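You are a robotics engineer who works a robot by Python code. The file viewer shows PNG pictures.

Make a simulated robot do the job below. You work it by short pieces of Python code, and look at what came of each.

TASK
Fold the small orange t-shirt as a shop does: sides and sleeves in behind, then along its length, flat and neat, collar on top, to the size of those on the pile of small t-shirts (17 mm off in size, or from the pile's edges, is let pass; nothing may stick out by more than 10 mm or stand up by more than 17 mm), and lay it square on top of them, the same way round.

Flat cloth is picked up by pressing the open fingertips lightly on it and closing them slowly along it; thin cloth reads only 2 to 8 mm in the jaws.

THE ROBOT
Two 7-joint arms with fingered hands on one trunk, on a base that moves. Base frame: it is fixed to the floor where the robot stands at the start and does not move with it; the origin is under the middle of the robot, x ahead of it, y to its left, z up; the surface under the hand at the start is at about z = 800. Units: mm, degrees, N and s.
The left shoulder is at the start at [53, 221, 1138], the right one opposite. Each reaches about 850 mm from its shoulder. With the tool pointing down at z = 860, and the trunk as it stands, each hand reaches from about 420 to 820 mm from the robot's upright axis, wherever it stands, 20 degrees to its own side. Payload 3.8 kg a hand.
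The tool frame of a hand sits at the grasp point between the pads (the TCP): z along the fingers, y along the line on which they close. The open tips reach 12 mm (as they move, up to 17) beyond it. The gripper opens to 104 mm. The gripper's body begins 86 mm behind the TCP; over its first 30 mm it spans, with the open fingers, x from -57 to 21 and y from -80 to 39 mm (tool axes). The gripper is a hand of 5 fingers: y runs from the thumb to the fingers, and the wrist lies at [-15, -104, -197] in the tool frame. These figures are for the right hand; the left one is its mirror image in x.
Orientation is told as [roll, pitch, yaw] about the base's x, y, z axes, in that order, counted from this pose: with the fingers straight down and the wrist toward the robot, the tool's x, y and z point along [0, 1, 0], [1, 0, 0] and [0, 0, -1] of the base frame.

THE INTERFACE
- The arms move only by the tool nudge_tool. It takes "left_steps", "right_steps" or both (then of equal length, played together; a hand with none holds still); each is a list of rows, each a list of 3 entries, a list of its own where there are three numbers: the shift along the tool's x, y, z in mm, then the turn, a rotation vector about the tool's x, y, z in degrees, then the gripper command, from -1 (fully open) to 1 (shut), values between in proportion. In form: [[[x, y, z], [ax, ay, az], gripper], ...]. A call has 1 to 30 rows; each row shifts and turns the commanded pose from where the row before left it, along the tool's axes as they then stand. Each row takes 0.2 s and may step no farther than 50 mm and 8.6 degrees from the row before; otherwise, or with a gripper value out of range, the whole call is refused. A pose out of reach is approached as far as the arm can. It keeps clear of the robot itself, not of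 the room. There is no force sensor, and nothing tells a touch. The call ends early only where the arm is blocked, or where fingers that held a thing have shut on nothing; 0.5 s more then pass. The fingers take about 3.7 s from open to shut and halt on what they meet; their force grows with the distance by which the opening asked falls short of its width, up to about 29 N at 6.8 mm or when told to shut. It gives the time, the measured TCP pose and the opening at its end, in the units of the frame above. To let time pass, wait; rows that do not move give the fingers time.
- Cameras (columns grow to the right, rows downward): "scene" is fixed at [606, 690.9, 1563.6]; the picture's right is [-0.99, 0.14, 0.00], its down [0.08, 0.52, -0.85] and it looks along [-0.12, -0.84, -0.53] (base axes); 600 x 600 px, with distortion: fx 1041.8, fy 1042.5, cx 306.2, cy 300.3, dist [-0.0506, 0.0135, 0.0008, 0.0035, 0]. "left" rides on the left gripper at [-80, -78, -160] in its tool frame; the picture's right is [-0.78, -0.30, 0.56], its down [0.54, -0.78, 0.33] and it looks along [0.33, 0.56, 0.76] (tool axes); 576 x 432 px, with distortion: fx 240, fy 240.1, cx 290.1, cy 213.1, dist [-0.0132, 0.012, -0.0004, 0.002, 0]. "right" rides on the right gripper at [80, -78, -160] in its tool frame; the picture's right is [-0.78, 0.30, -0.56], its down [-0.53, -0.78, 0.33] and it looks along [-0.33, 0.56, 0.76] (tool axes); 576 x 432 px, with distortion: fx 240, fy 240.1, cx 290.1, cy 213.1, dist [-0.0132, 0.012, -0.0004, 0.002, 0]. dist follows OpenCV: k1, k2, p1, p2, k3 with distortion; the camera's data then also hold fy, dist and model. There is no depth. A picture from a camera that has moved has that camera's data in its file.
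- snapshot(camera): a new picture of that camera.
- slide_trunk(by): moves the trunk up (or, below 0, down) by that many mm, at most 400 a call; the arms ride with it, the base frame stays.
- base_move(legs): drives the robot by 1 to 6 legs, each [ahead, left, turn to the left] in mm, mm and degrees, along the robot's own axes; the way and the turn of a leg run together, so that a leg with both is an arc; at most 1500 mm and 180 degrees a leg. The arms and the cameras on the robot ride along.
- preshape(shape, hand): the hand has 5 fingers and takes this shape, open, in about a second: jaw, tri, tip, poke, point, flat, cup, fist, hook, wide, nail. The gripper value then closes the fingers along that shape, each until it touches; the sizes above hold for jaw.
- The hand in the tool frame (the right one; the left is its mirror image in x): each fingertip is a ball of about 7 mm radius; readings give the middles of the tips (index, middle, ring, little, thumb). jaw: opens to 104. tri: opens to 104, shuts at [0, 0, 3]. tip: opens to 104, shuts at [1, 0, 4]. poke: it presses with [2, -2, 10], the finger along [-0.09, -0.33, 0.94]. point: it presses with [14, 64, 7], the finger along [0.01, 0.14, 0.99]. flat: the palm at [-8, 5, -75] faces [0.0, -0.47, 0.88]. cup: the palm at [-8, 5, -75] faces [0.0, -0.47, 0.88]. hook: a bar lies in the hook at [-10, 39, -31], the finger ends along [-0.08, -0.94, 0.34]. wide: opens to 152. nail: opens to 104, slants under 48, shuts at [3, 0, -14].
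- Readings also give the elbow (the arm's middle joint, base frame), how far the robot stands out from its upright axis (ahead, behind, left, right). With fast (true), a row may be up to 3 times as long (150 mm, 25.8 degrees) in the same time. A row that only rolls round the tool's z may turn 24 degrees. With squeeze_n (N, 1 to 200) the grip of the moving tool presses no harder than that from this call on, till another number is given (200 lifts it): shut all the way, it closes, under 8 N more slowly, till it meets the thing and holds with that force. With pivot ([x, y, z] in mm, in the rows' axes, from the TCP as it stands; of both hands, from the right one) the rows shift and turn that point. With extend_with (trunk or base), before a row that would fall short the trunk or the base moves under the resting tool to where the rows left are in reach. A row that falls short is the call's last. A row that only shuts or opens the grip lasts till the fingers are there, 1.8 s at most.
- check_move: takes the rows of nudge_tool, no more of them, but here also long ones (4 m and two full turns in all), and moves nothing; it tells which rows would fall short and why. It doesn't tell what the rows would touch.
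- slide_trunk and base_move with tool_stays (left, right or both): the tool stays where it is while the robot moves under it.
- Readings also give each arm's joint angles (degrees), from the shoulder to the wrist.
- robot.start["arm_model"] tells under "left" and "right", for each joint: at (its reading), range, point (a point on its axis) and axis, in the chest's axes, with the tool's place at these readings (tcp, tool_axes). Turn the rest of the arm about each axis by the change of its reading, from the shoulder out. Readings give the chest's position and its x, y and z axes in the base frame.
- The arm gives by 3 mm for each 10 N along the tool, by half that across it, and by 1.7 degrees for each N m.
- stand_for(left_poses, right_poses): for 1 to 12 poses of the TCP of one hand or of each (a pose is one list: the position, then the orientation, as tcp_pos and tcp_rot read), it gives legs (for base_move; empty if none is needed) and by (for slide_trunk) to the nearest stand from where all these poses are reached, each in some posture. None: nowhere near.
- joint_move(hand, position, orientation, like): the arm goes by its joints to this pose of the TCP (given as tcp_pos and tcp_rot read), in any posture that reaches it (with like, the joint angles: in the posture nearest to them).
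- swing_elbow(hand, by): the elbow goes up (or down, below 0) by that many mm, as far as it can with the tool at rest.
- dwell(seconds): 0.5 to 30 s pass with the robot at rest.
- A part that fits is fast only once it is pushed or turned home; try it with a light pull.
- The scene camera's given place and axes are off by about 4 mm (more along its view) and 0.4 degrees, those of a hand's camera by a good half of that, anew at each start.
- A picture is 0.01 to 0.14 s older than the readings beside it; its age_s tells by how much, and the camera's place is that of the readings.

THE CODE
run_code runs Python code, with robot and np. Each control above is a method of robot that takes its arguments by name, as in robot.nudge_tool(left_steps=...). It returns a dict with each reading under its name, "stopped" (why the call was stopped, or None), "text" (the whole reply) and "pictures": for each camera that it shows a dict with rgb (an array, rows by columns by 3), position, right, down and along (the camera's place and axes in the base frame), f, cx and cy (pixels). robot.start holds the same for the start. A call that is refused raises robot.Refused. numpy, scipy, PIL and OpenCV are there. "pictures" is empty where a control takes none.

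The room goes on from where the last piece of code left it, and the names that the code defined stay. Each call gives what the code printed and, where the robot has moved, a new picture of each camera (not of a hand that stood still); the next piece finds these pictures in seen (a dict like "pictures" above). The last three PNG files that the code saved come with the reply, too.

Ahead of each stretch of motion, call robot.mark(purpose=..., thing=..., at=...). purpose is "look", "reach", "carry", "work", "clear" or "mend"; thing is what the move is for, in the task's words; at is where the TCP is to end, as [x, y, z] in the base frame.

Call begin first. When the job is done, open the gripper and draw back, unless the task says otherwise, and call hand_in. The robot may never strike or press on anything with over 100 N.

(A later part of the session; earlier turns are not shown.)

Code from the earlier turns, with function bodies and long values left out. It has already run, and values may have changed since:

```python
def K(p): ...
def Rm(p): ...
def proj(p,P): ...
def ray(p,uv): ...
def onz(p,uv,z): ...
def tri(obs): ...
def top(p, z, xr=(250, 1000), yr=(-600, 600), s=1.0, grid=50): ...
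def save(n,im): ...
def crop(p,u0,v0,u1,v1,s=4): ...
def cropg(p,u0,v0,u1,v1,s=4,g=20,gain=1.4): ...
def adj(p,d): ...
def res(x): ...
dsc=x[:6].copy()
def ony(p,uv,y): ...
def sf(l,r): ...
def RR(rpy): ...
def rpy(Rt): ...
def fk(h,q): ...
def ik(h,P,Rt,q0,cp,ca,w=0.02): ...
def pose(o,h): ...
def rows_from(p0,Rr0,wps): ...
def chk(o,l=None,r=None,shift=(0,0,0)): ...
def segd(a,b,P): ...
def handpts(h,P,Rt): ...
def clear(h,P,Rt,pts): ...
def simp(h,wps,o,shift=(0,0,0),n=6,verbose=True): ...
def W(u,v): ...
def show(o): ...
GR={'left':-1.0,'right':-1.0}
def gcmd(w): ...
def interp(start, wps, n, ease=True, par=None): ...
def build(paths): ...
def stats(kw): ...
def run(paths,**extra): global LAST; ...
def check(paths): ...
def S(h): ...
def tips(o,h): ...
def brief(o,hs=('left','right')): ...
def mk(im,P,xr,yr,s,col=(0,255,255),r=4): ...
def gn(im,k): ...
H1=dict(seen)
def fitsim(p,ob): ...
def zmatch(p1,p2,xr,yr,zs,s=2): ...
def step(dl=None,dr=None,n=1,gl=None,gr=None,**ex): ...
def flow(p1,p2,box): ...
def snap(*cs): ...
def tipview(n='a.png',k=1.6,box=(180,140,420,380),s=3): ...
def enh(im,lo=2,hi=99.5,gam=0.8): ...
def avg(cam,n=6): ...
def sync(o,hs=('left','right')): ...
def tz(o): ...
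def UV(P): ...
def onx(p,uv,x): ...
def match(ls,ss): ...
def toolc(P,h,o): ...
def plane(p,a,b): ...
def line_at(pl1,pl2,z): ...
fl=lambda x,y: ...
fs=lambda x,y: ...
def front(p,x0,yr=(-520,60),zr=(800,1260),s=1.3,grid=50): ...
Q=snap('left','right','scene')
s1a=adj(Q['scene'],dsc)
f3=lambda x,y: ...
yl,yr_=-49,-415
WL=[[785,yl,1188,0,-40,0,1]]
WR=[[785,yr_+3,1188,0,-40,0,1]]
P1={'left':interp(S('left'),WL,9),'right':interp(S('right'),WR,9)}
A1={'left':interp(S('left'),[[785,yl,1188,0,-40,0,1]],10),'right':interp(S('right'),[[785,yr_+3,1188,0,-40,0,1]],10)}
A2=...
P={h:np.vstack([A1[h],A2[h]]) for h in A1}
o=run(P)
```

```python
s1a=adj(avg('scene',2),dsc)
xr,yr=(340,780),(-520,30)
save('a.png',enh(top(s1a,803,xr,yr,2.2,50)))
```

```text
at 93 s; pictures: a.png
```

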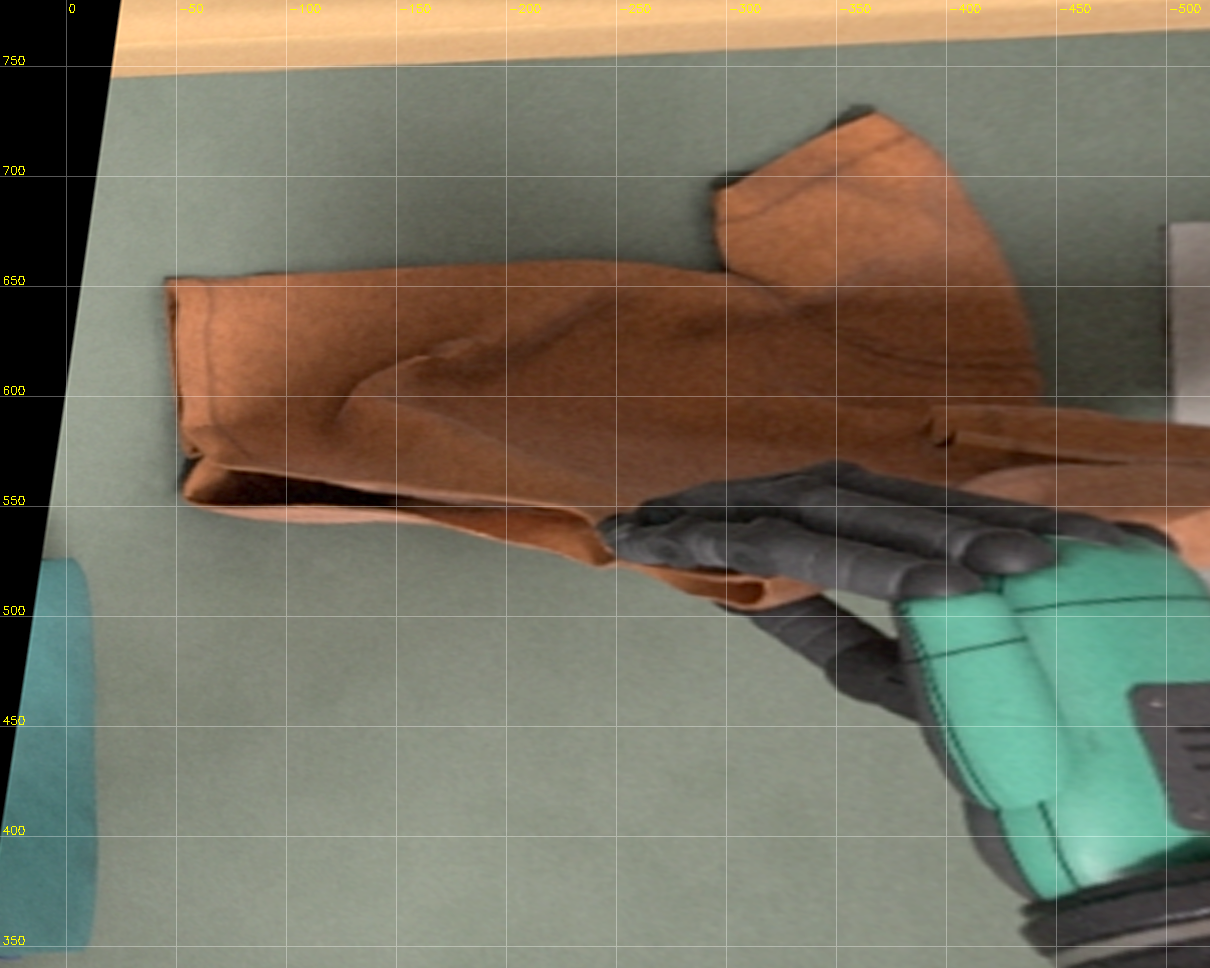

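```python
robot.mark(purpose='work',thing='small orange t-shirt',at=[377,-416,820])
P={'left':interp(S('left'),[[455,yl,885,9,-4,0,1],[405,yl+1,838,12,4,0,1],[366,yl+2,822,12,10,0,1]],14),
   'right':interp(S('right'),[[460,yr_,885,0,-4,0,1],[412,yr_-1,838,0,2,0,1],[377,yr_-1,820,0,8,0,1]],14)}
t=robot.check_move(**build(P))['text']; print(t.split('\n')[0],stats(build(P)))
if 'short' not in t:
    o=run(P); brief(o)
    s1a=adj(avg('scene',2),dsc)
    xr,yr=(320,760),(-520,30)
    save('a.png',enh(top(s1a,803,xr,yr,2.2,50)))
```

```text
every row is in reach {'left_steps': (14, np.float64(23.3), np.float64(2.8)), 'right_steps': (14, np.float64(23.1), np.float64(2.2))}
t 96.2 stopped None
left [365.5, -46.9, 822.3] [11.8, 10.1, -0.1] d [-0.5, 0.1, 0.3] w 0.0 tips [[-6.8, 5.1, 4.9], [13.0, -0.6, 4.5], [27.1, -0.1, 0.1], [42.5, 2.3, -11.2], [-1.0, -5.6, 2.3]] q [89.2, 62.9, -103.9, 139.5, 41.3, -84.6, 78.2] elb [208.1, 237.1, 1106.1]
right [376.9, -415.0, 820.8] [0.2, 7.8, -0.2] d [-0.1, 1.0, 0.8] w 5.7 tips [[6.4, 10.8, 3.3], [-10.3, 9.0, 3.2], [-28.1, 4.7, 0.0], [-42.9, 7.9, -11.4], [0.5, -4.5, 0.9]] q [58.6, 71.7, -73.2, 139.8, 38.1, -75.0, 72.3] elb [149.1, -721.1, 1069.1]
at 96 s; pictures: scene, right, left, a.png
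```

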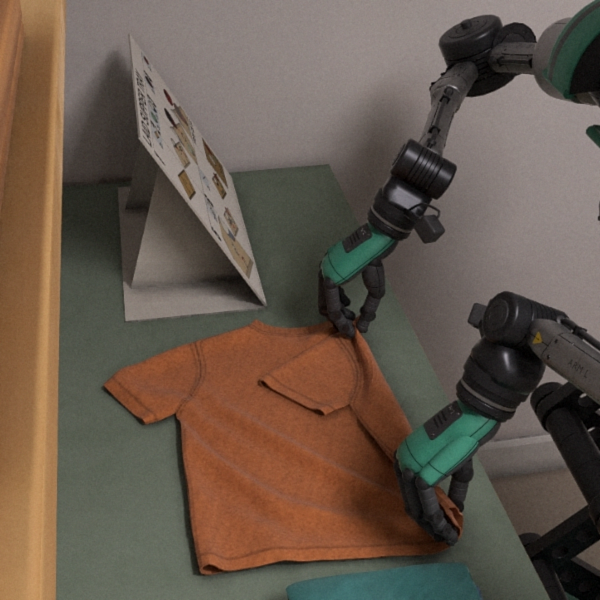

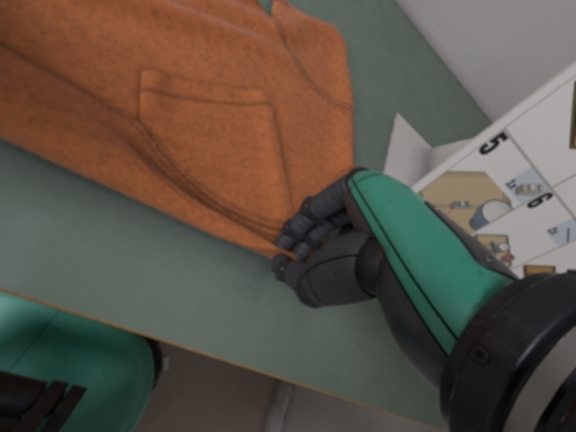

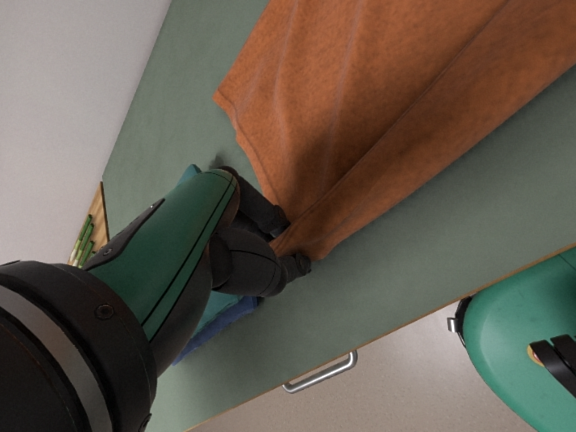

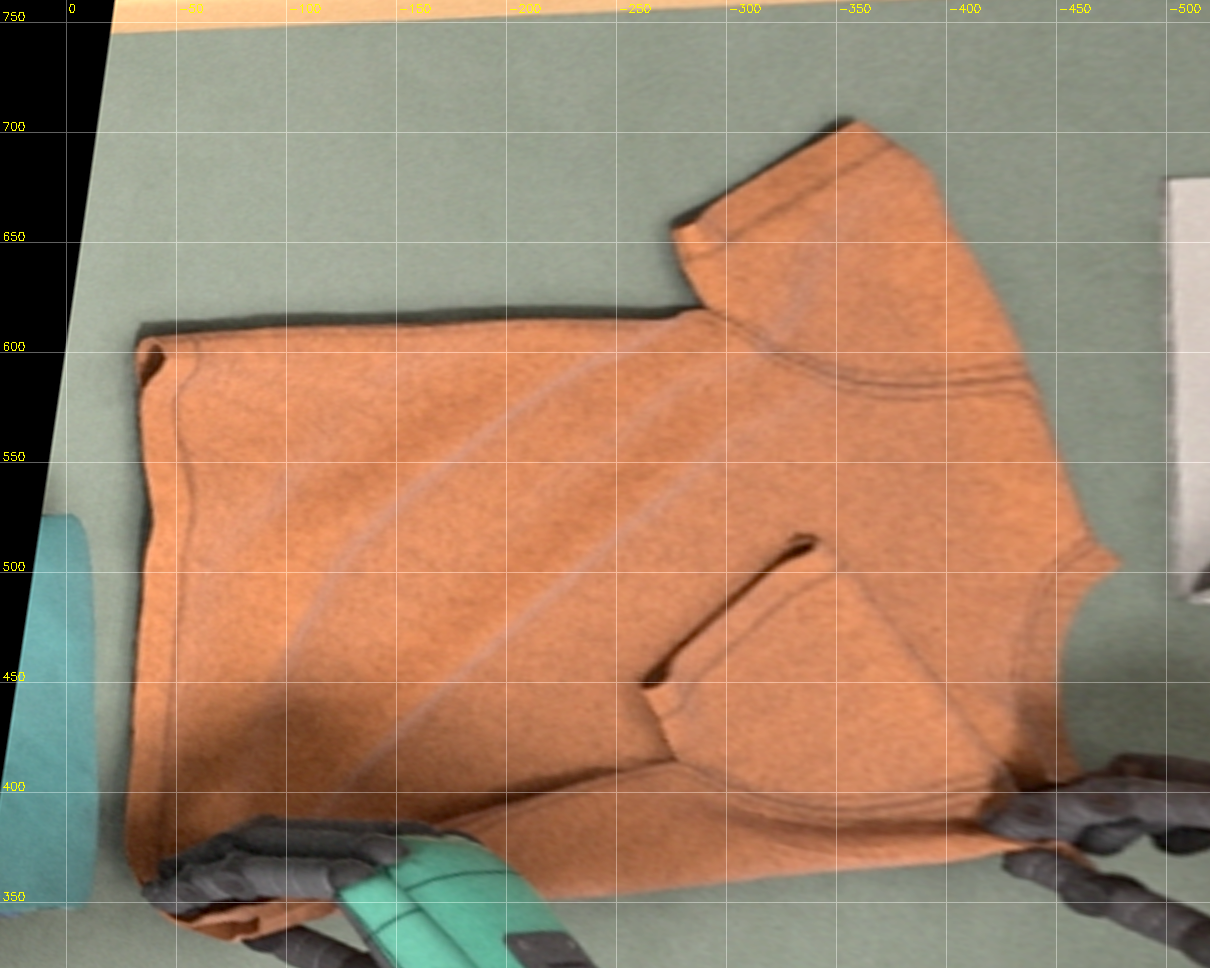

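```python
robot.mark(purpose='work',thing='small orange t-shirt',at=[384,-416,816])
P={'left':interp(S('left'),[[383,-46,825,12,30,0,1]],4),'right':interp(S('right'),[[385,-416,816,0,6,0,1]],4)}
o=run(P)
robot.mark(purpose='clear',thing='small orange t-shirt',at=[410,-420,870])
gl,gr=gcmd(22),gcmd(24)
A0={h:np.array([S(h)[:6]+[gg]]*3) for h,gg in(('left',gl),('right',gr))}
A1={'left':interp(list(A0['left'][-1]),[[394,-16,840,12,30,0,gl],[420,-10,900,8,20,0,gl]],7,par=[0,1,2]),'right':interp(list(A0['right'][-1]),[[388,-419,840,0,6,0,gr],[410,-415,895,0,4,0,gr]],7,par=[0,1,2])}
P={h:np.vstack([A0[h],A1[h]]) for h in A0}
t=robot.check_move(**build(P))['text']; print(t.split('\n')[0],stats(build(P)))
if 'short' not in t:
    o=run(P,squeeze_n=7); brief(o)
    s1a=adj(avg('scene',2),dsc)
    save('a.png',enh(top(s1a,803,xr,yr,2.2,50)))
```

```text
every row is in reach {'left_steps': (10, np.float64(21.8), np.float64(4.0)), 'right_steps': (10, np.float64(19.1), np.float64(0.7))}
t 101.2 stopped None
left [419.1, -9.8, 899.4] [8.0, 20.0, -0.2] d [-0.9, 0.2, -0.6] w 24.2 tips [[-6.3, 19.1, 4.0], [10.9, 19.1, 3.8], [28.3, 18.4, 0.0], [41.7, 21.0, -12.0], [0.3, -18.4, 2.5]] q [98.0, 66.3, -92.7, 125.9, 69.7, -84.5, 56.8] elb [197.0, 245.0, 1136.0]
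right [409.5, -414.2, 895.2] [0.2, 4.0, -0.2] d [-0.5, 0.8, 0.2] w 24.6 tips [[5.4, 19.2, 4.2], [-11.8, 19.0, 3.6], [-28.3, 19.5, 0.8], [-43.0, 20.3, -12.0], [-0.2, -20.9, 3.2]] q [66.0, 70.5, -65.2, 139.9, 48.1, -80.9, 68.4] elb [163.0, -719.0, 1082.9]
at 101 s; pictures: scene, right, left, a.png
```

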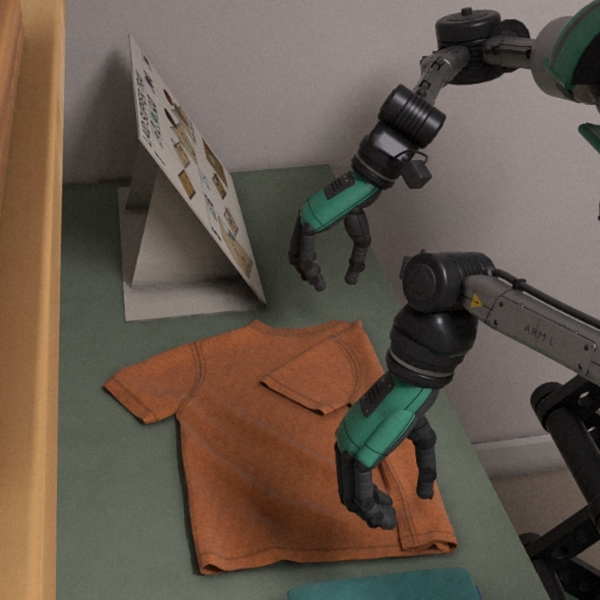

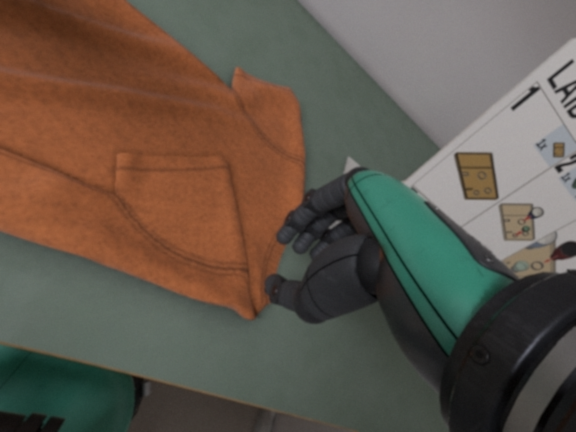

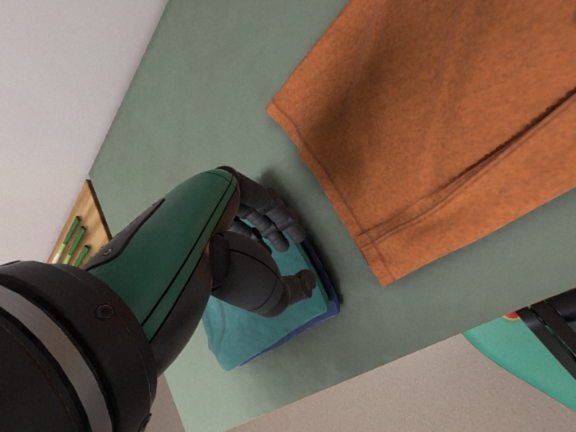

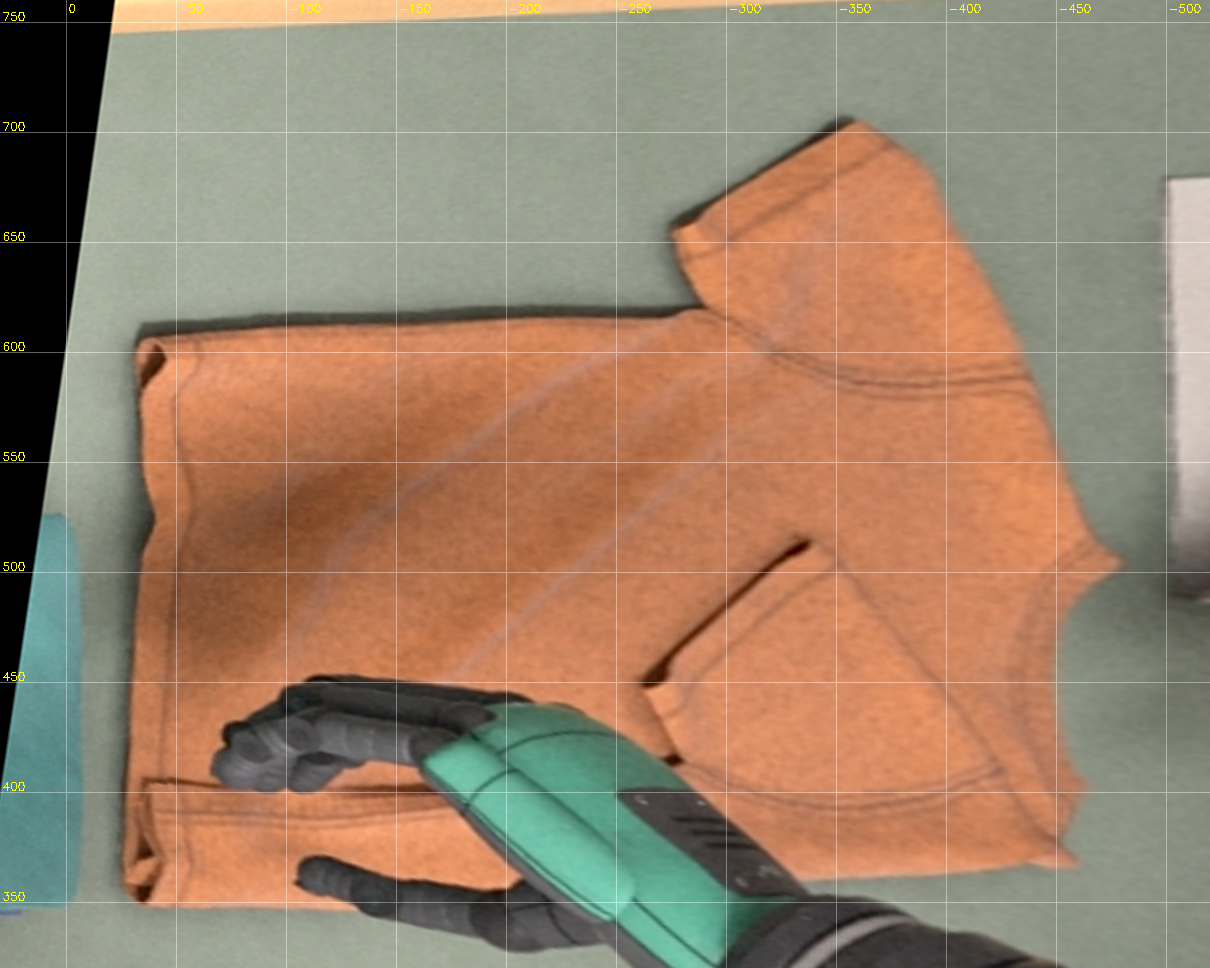

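```python
PILE1=seen['left']
robot.mark(purpose='reach',thing='small orange t-shirt',at=[676,-368,807])
g=gcmd(50)
P={'left':interp(S('left'),[[520,-38,895,3,10,0,g],[593,-56,838,0,1.2,0,g]],11),'right':interp(S('right'),[[560,-385,895,0,2,0,g],[676,-368,838,0,1.2,0,g]],11)}
for h in P: P[h][:,6]=g
t=robot.check_move(**build(P))['text']; print(t.split('\n')[0],stats(build(P)))
if 'short' not in t:
    o=run(P); brief(o)
    Q=snap('left','right')
    xr,yr=(500,760),(-470,-230)
    a=mk(gn(top(Q['right'],803,xr,yr,3,20),1.5),tips(o,'right')[:,:2],xr,yr,3)
    xr,yr=(460,720),(-200,40)
    b=mk(gn(top(Q['left'],803,xr,yr,3,20),1.3),tips(o,'left')[:,:2],xr,yr,3)
    save('a.png',np.hstack([b,a]))
    save('b.png',gn(top(PILE1,830,(320,560),(-20,260),3.5,20),1.5))
```

```text
every row is in reach {'left_steps': (11, np.float64(20.9), np.float64(2.3)), 'right_steps': (11, np.float64(30.8), np.float64(0.4))}
t 104.4 stopped None
left [592.7, -56.5, 837.1] [-0.1, 1.3, -0.2] d [-0.3, -0.5, -0.9] w 49.1 tips [[-6.6, 31.9, 3.6], [11.1, 31.5, 3.2], [27.9, 32.6, -0.6], [41.7, 34.7, -12.2], [0.9, -33.1, 3.5]] q [88.1, 48.4, -93.5, 97.8, 50.1, -59.3, 61.6] elb [264.9, 189.0, 1098.9]
right [675.5, -367.3, 837.6] [0.0, 1.3, 0.1] d [-0.5, 0.7, -0.4] w 49.5 tips [[6.7, 31.9, 3.7], [-11.2, 33.8, 4.3], [-27.8, 33.2, 0.4], [-42.7, 33.9, -12.2], [0.8, -33.2, 3.4]] q [75.1, 28.8, -69.9, 71.9, 43.9, -64.1, 44.5] elb [304.0, -568.9, 1041.8]
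at 104 s; pictures: scene, right, left, a.png, b.png
```

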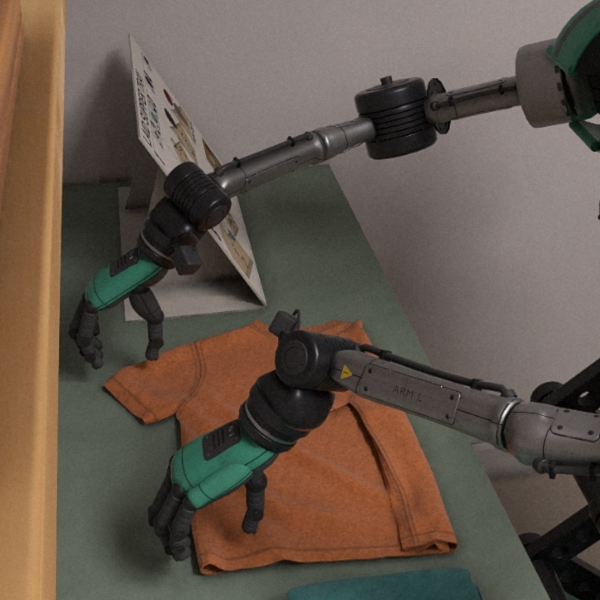

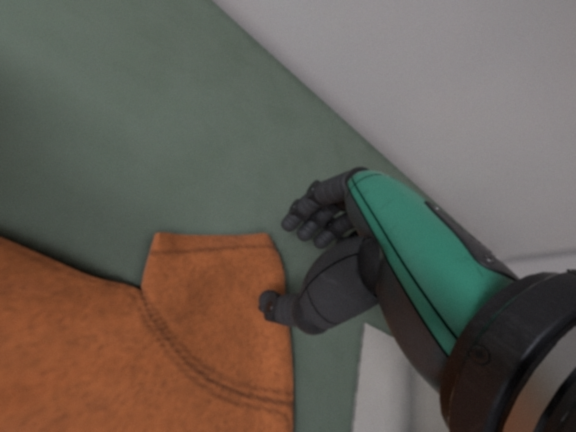

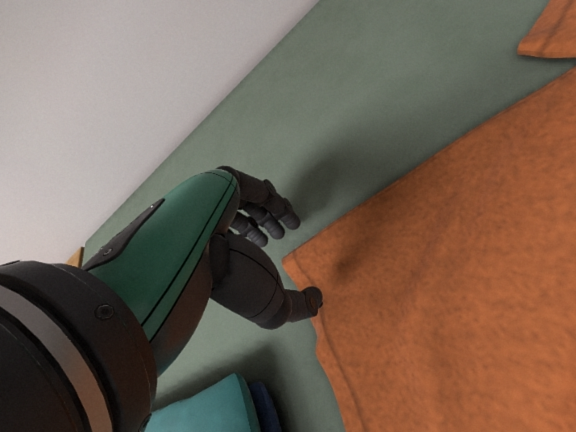

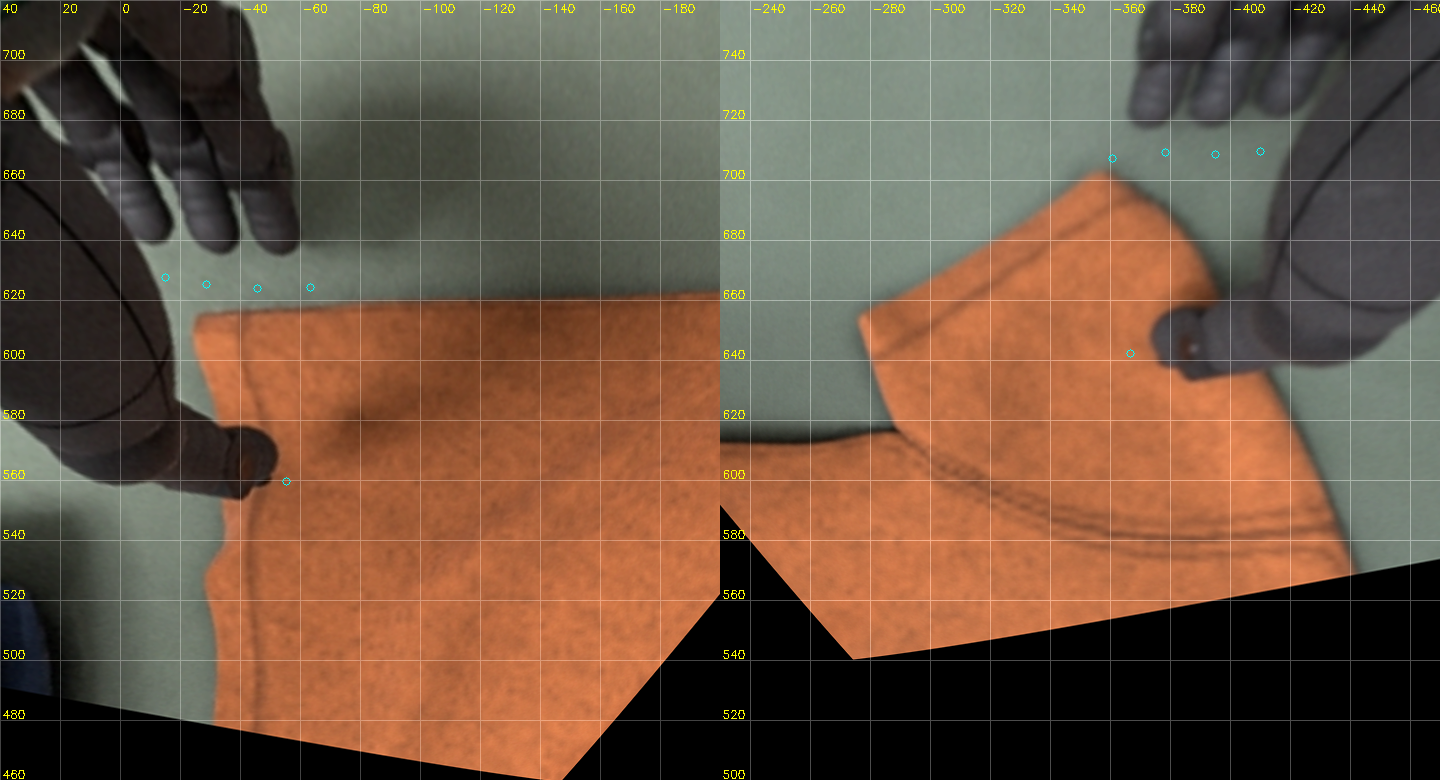

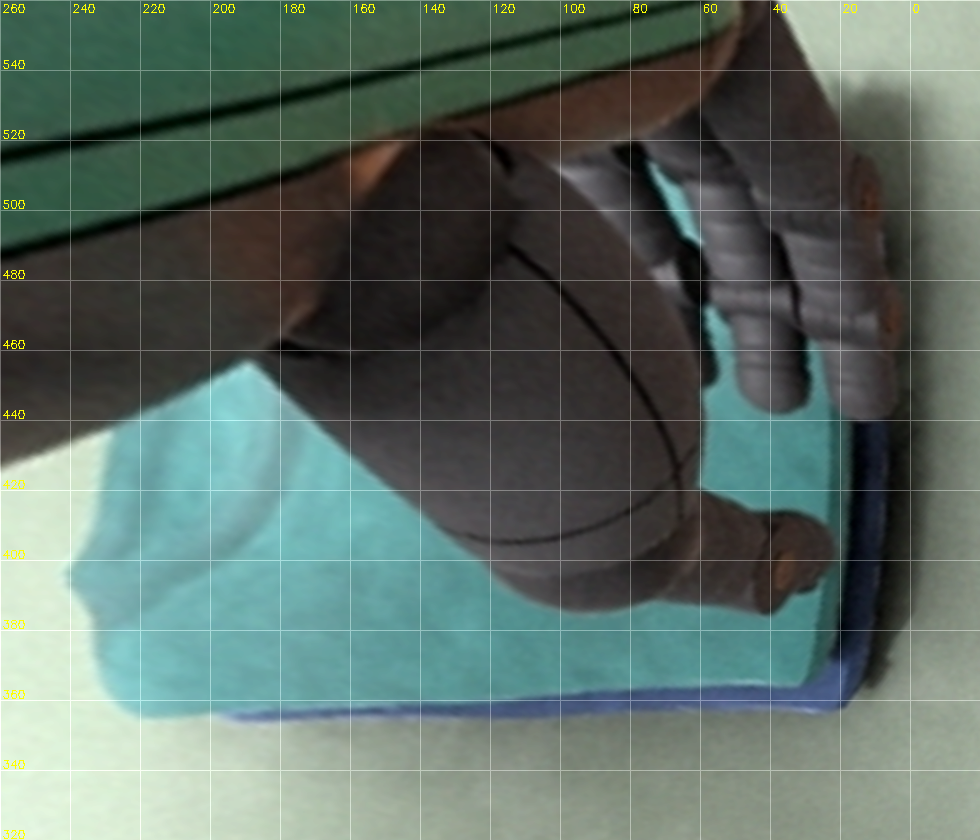

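```python
P={'left':interp(S('left'),[[594,-55,815,0,1.2,0,g],[594,-55,807,0,1.2,0,g]],5,par=[0,3,5]),'right':interp(S('right'),[[680,-366,815,0,1.4,0,g],[680,-366,807,0,1.4,0,g]],5,par=[0,3,5])}
o=run(P); brief(o); tz(o)
robot.mark(purpose='work',thing='small orange t-shirt',at=[668,-366,806])
o=step([-11,0,-1,0,0,0],[-12,0,-1,0,0,0],n=7,gl=gcmd(20),gr=gcmd(20)); brief(o); tz(o)
Q=tipview('b.png')
s1=snap('scene')['scene']
save('a.png',np.hstack([enh(crop(s1,160,490,280,600,6)),enh(crop(s1,80,320,200,430,6))]))
```

```text
t 105.9 stopped None
left [593.8, -55.9, 809.4] [0.0, 1.1, -0.2] d [-0.2, -0.9, 2.4] w 49.5 tips [[-6.1, 30.7, 3.7], [10.5, 32.2, 2.3], [27.9, 32.6, -0.6], [41.7, 34.7, -12.2], [-0.3, -33.7, 2.7]] q [86.9, 47.2, -96.2, 95.7, 47.7, -55.9, 63.7] elb [267.1, 183.8, 1092.0]
right [679.6, -365.1, 808.4] [0.0, 1.3, 0.1] d [-0.4, 0.9, 1.4] w 49.5 tips [[6.7, 31.9, 3.7], [-11.1, 32.3, 3.9], [-27.8, 33.2, 0.4], [-42.7, 33.9, -12.2], [0.8, -33.2, 3.4]] q [74.1, 27.0, -72.2, 67.7, 43.3, -60.0, 44.9] elb [305.0, -560.0, 1035.0]
left tip centres z [805.1 806.5 809.4 820.9 807.3]
right tip centres z [804.  803.8 807.2 819.8 805.8]
t 107.8 stopped None
left [583.4, -55.0, 808.6] [0.0, 0.9, -0.2] d [0.4, 0.0, 2.6] w 25.5 tips [[-5.9, 14.9, 2.9], [10.1, 19.6, 2.9], [28.0, 16.2, -0.1], [42.1, 18.2, -12.3], [-0.3, -11.2, 0.9]] q [86.5, 48.8, -96.2, 98.5, 46.2, -56.5, 65.1] elb [262.1, 190.0, 1090.9]
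right [667.6, -365.2, 807.3] [0.1, 1.2, 0.1] d [-0.4, 0.8, 1.3] w 24.1 tips [[6.3, 18.3, 3.1], [-11.1, 19.9, 3.8], [-27.5, 16.7, 0.0], [-43.2, 18.3, -12.0], [0.1, -11.8, 0.9]] q [73.1, 29.1, -72.2, 72.1, 42.2, -61.1, 47.1] elb [299.0, -570.0, 1032.1]
left tip centres z [805.5 805.4 808.4 820.6 807.9]
right tip centres z [803.8 803.1 806.9 818.8 806.6]
at 108 s; pictures: scene, right, left, b.png, a.png
```

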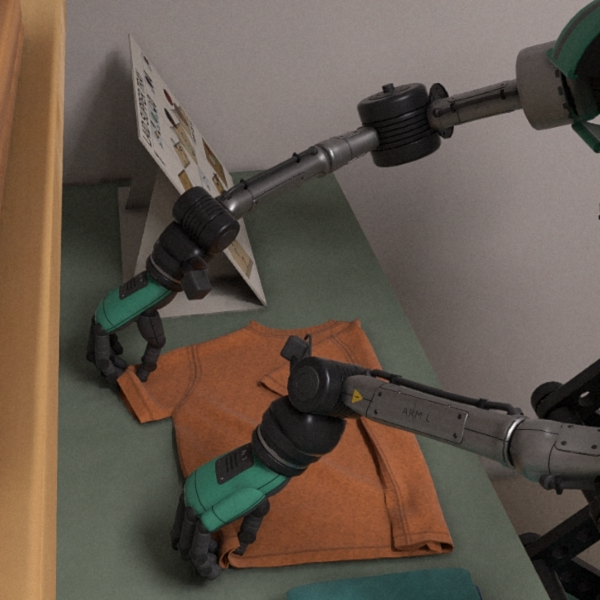

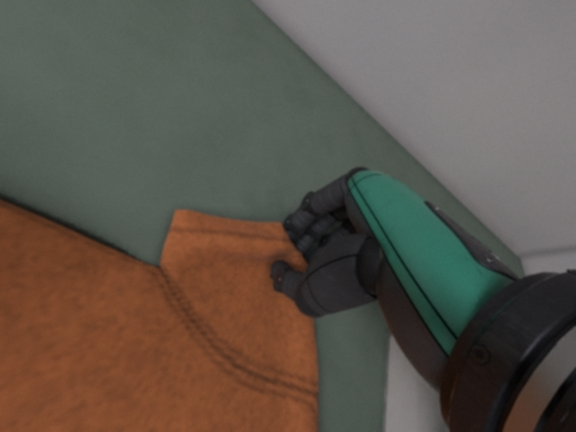

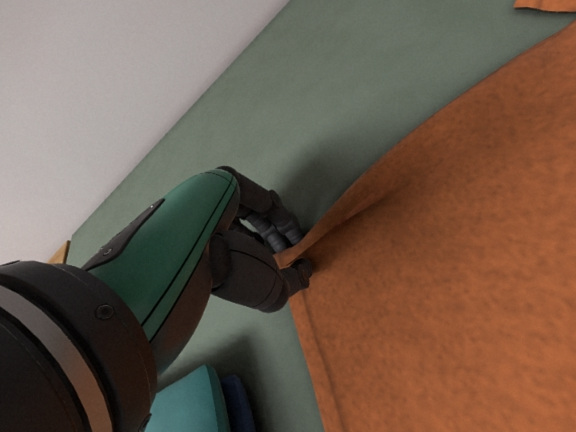

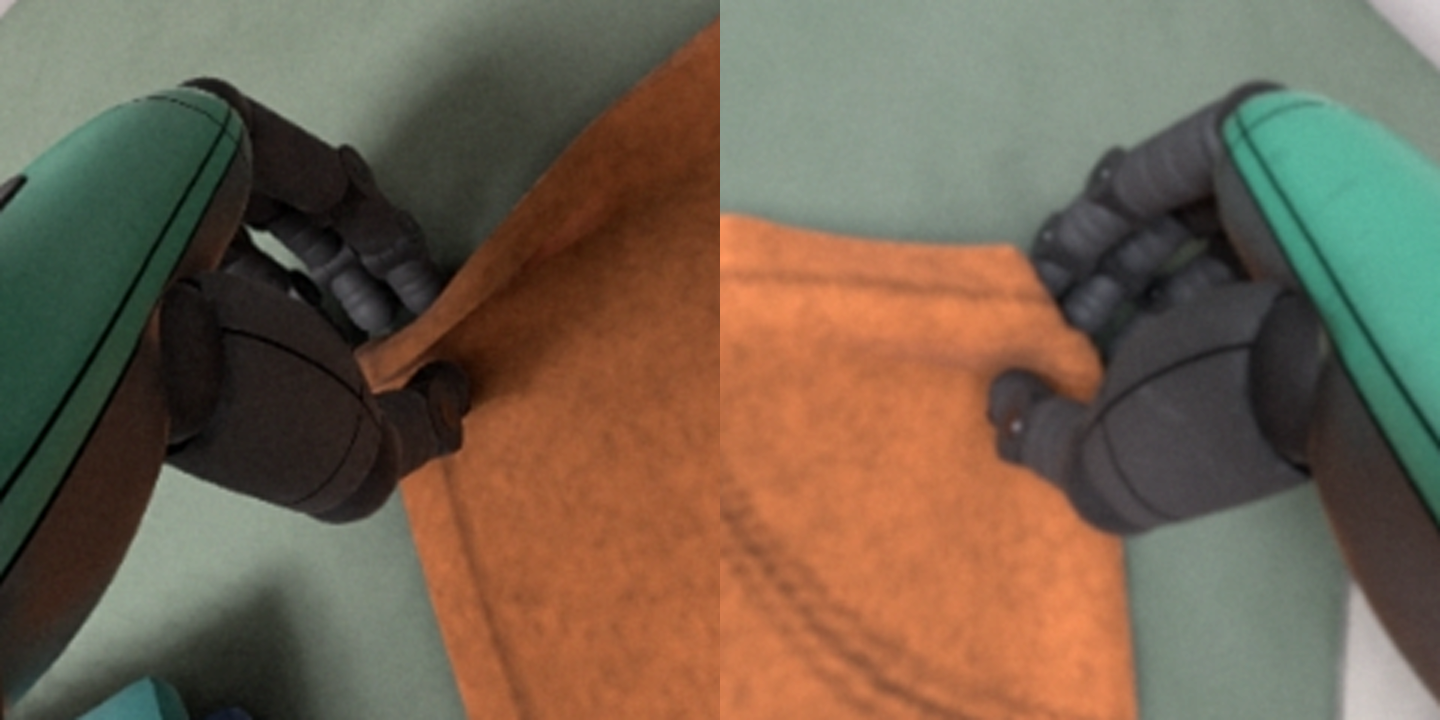

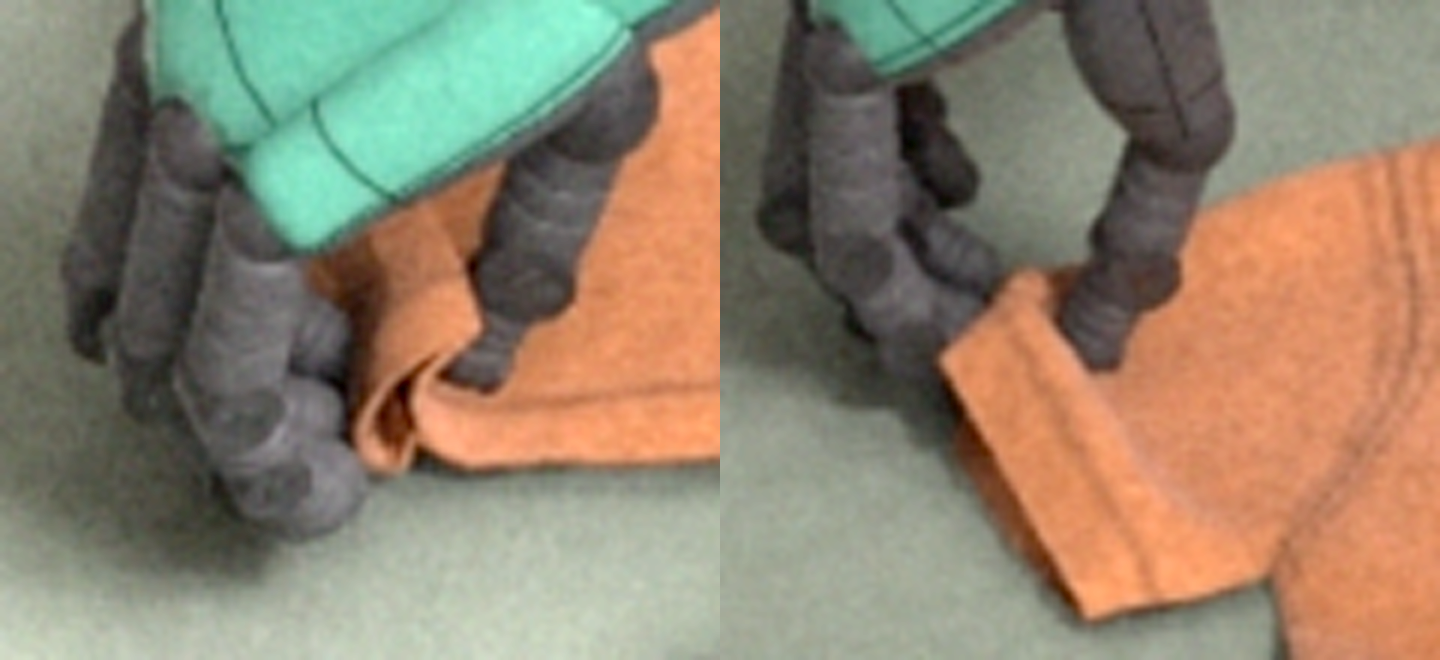

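```python
GR['left']=GR['right']=1.0
o=step([0,0,0],[0,0,0],n=4,squeeze_n=16); brief(o)
Q=tipview('b.png')
robot.mark(purpose='work',thing='small orange t-shirt',at=[430,-376,824])
n=17; t=np.arange(1,n+1)/n; th=np.pi*(0.6*t+0.4*(0.5-0.5*np.cos(np.pi*t)))
def arc(h,end,H,th):
    a=np.array(S(h)); b=np.array(end,float); s_=(1-np.cos(th))/2
    P=a+np.outer(s_,b-a); P[:,2]+=H*np.sin(th); P[:,3:6]=a[3:6]+np.outer(th/np.pi,b[3:6]-a[3:6]); return P
P={'left':arc('left',[497,-57,821,0,-22,0,1],28,th),'right':arc('right',[430,-376,823,0,-10,0,1],82,th)}
print(np.round(np.linalg.norm(P['left'][:,:3]-P['right'][:,:3],axis=1)))
tx=robot.check_move(**build(P))['text']; print(tx.split('\n')[0],stats(build(P)))
```

```text
t 110.0 stopped None
left [583.0, -54.9, 808.9] [-0.1, 1.0, -0.1] d [0.0, 0.1, 2.9] w 7.0 tips [[-5.9, 9.7, 3.8], [11.1, 9.4, 3.3], [27.8, 7.2, -0.5], [43.3, 9.2, -12.4], [-0.5, -5.0, 1.0]] q [86.5, 48.8, -96.2, 98.5, 46.4, -56.5, 65.1] elb [262.1, 190.0, 1090.9]
right [667.4, -365.4, 807.0] [0.0, 1.2, 0.1] d [-0.6, 0.6, 1.0] w 10.4 tips [[6.6, 10.6, 2.7], [-11.6, 10.6, 2.2], [-28.2, 9.2, 0.2], [-43.0, 10.4, -11.8], [1.7, -2.0, -1.0]] q [73.1, 29.0, -72.2, 71.9, 42.2, -61.1, 47.0] elb [299.0, -569.1, 1031.9]
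[322. 322. 322. 321. 321. 320. 320. 320. 320. 321. 322. 323. 324. 325.
 326. 326. 326.]
every row is in reach {'left_steps': (17, np.float64(9.9), np.float64(1.7)), 'right_steps': (17, np.float64(27.0), np.float64(0.8))}
at 110 s; pictures: scene, right, left, b.png
```

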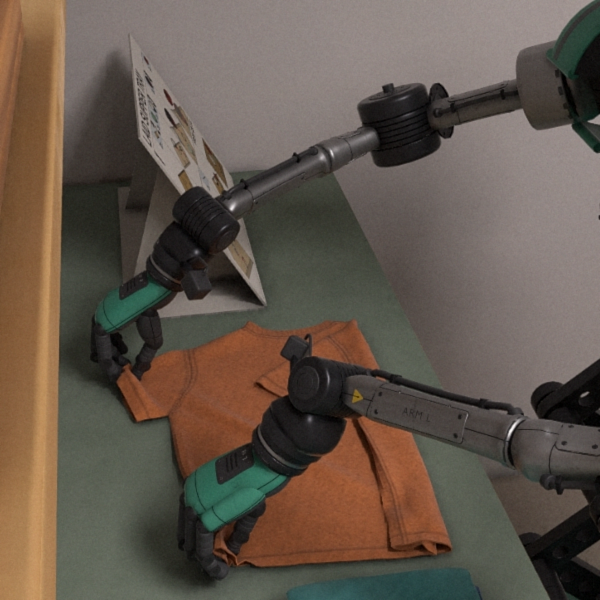

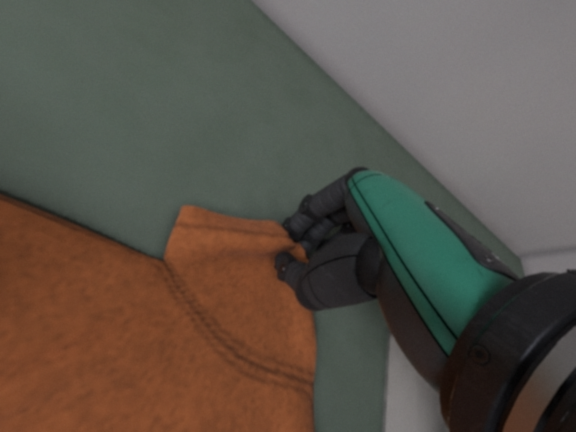

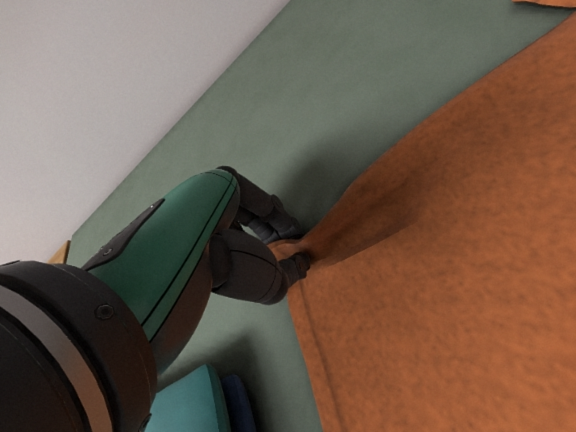

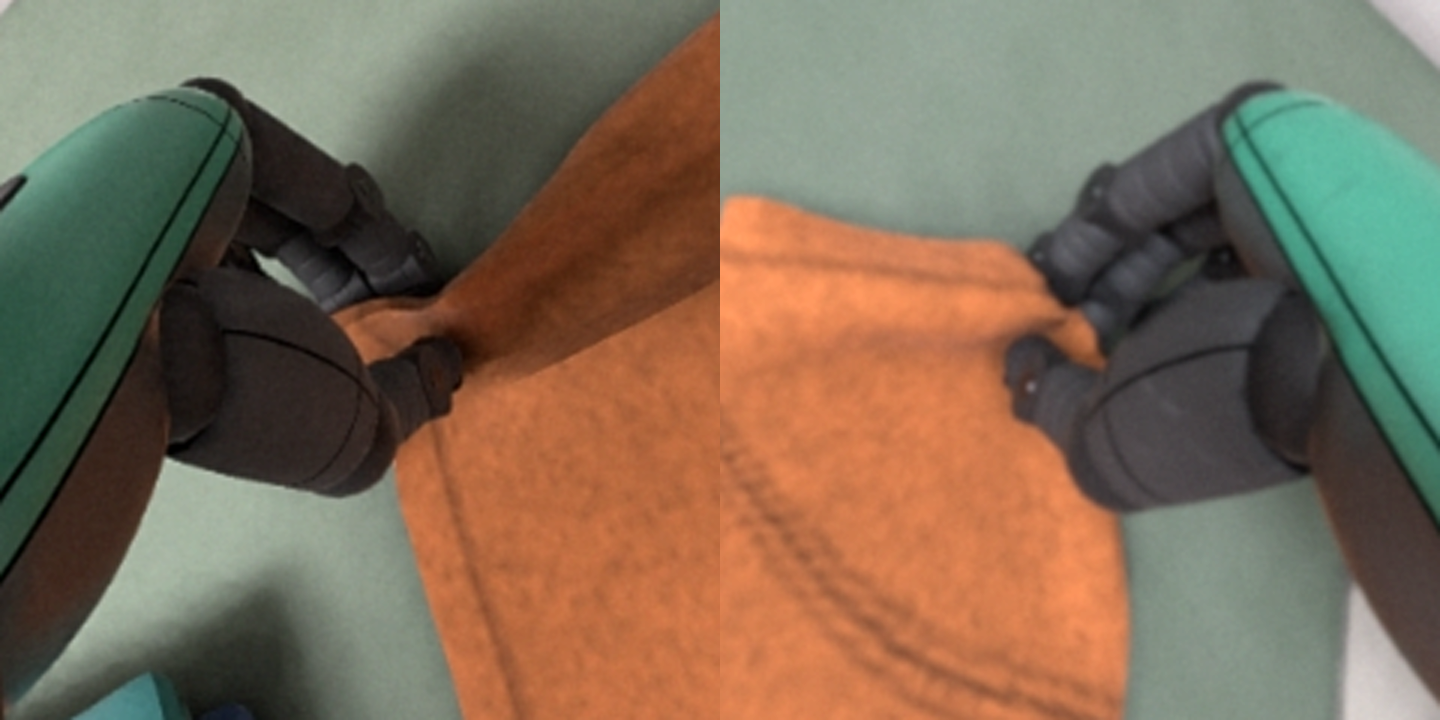

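```python
P={'left':arc('left',[508,-57,822,0,-22,0,1],26,th),'right':arc('right',[448,-375,825,0,-12,0,1],78,th)}
o=run(P); brief(o)
s1a=adj(avg('scene',2),dsc)
xr,yr=(320,640),(-520,30)
save('a.png',enh(top(s1a,805,xr,yr,2.5,20)))
Q=snap('left','right')
save('b.png',np.vstack([gn(top(Q['left'],805,xr,yr,2,20),1.4),gn(top(Q['right'],805,xr,yr,2,20),1.6)]))
```

```text
t 113.9 stopped None
left [507.0, -57.4, 821.4] [-0.2, -22.1, 0.0] d [-1.0, -0.4, -0.6] w 4.2 tips [[-4.9, 11.2, 4.0], [11.1, 9.4, 3.3], [27.8, 3.9, 0.2], [43.1, 5.8, -12.2], [-1.5, -3.9, 0.8]] q [76.2, 63.0, -99.7, 126.5, -0.3, -63.0, 94.6] elb [198.1, 236.8, 1074.0]
right [448.1, -373.1, 824.7] [0.3, -11.8, -0.2] d [0.1, 1.9, -0.3] w 9.5 tips [[6.6, 10.6, 2.7], [-11.2, 9.1, 2.3], [-28.7, 7.7, 0.8], [-42.1, 9.6, -12.0], [1.7, -2.0, -1.0]] q [56.9, 60.5, -77.5, 134.4, 10.7, -74.6, 81.2] elb [183.0, -691.9, 1031.1]
at 115 s; pictures: scene, right, left, a.png, b.png
```

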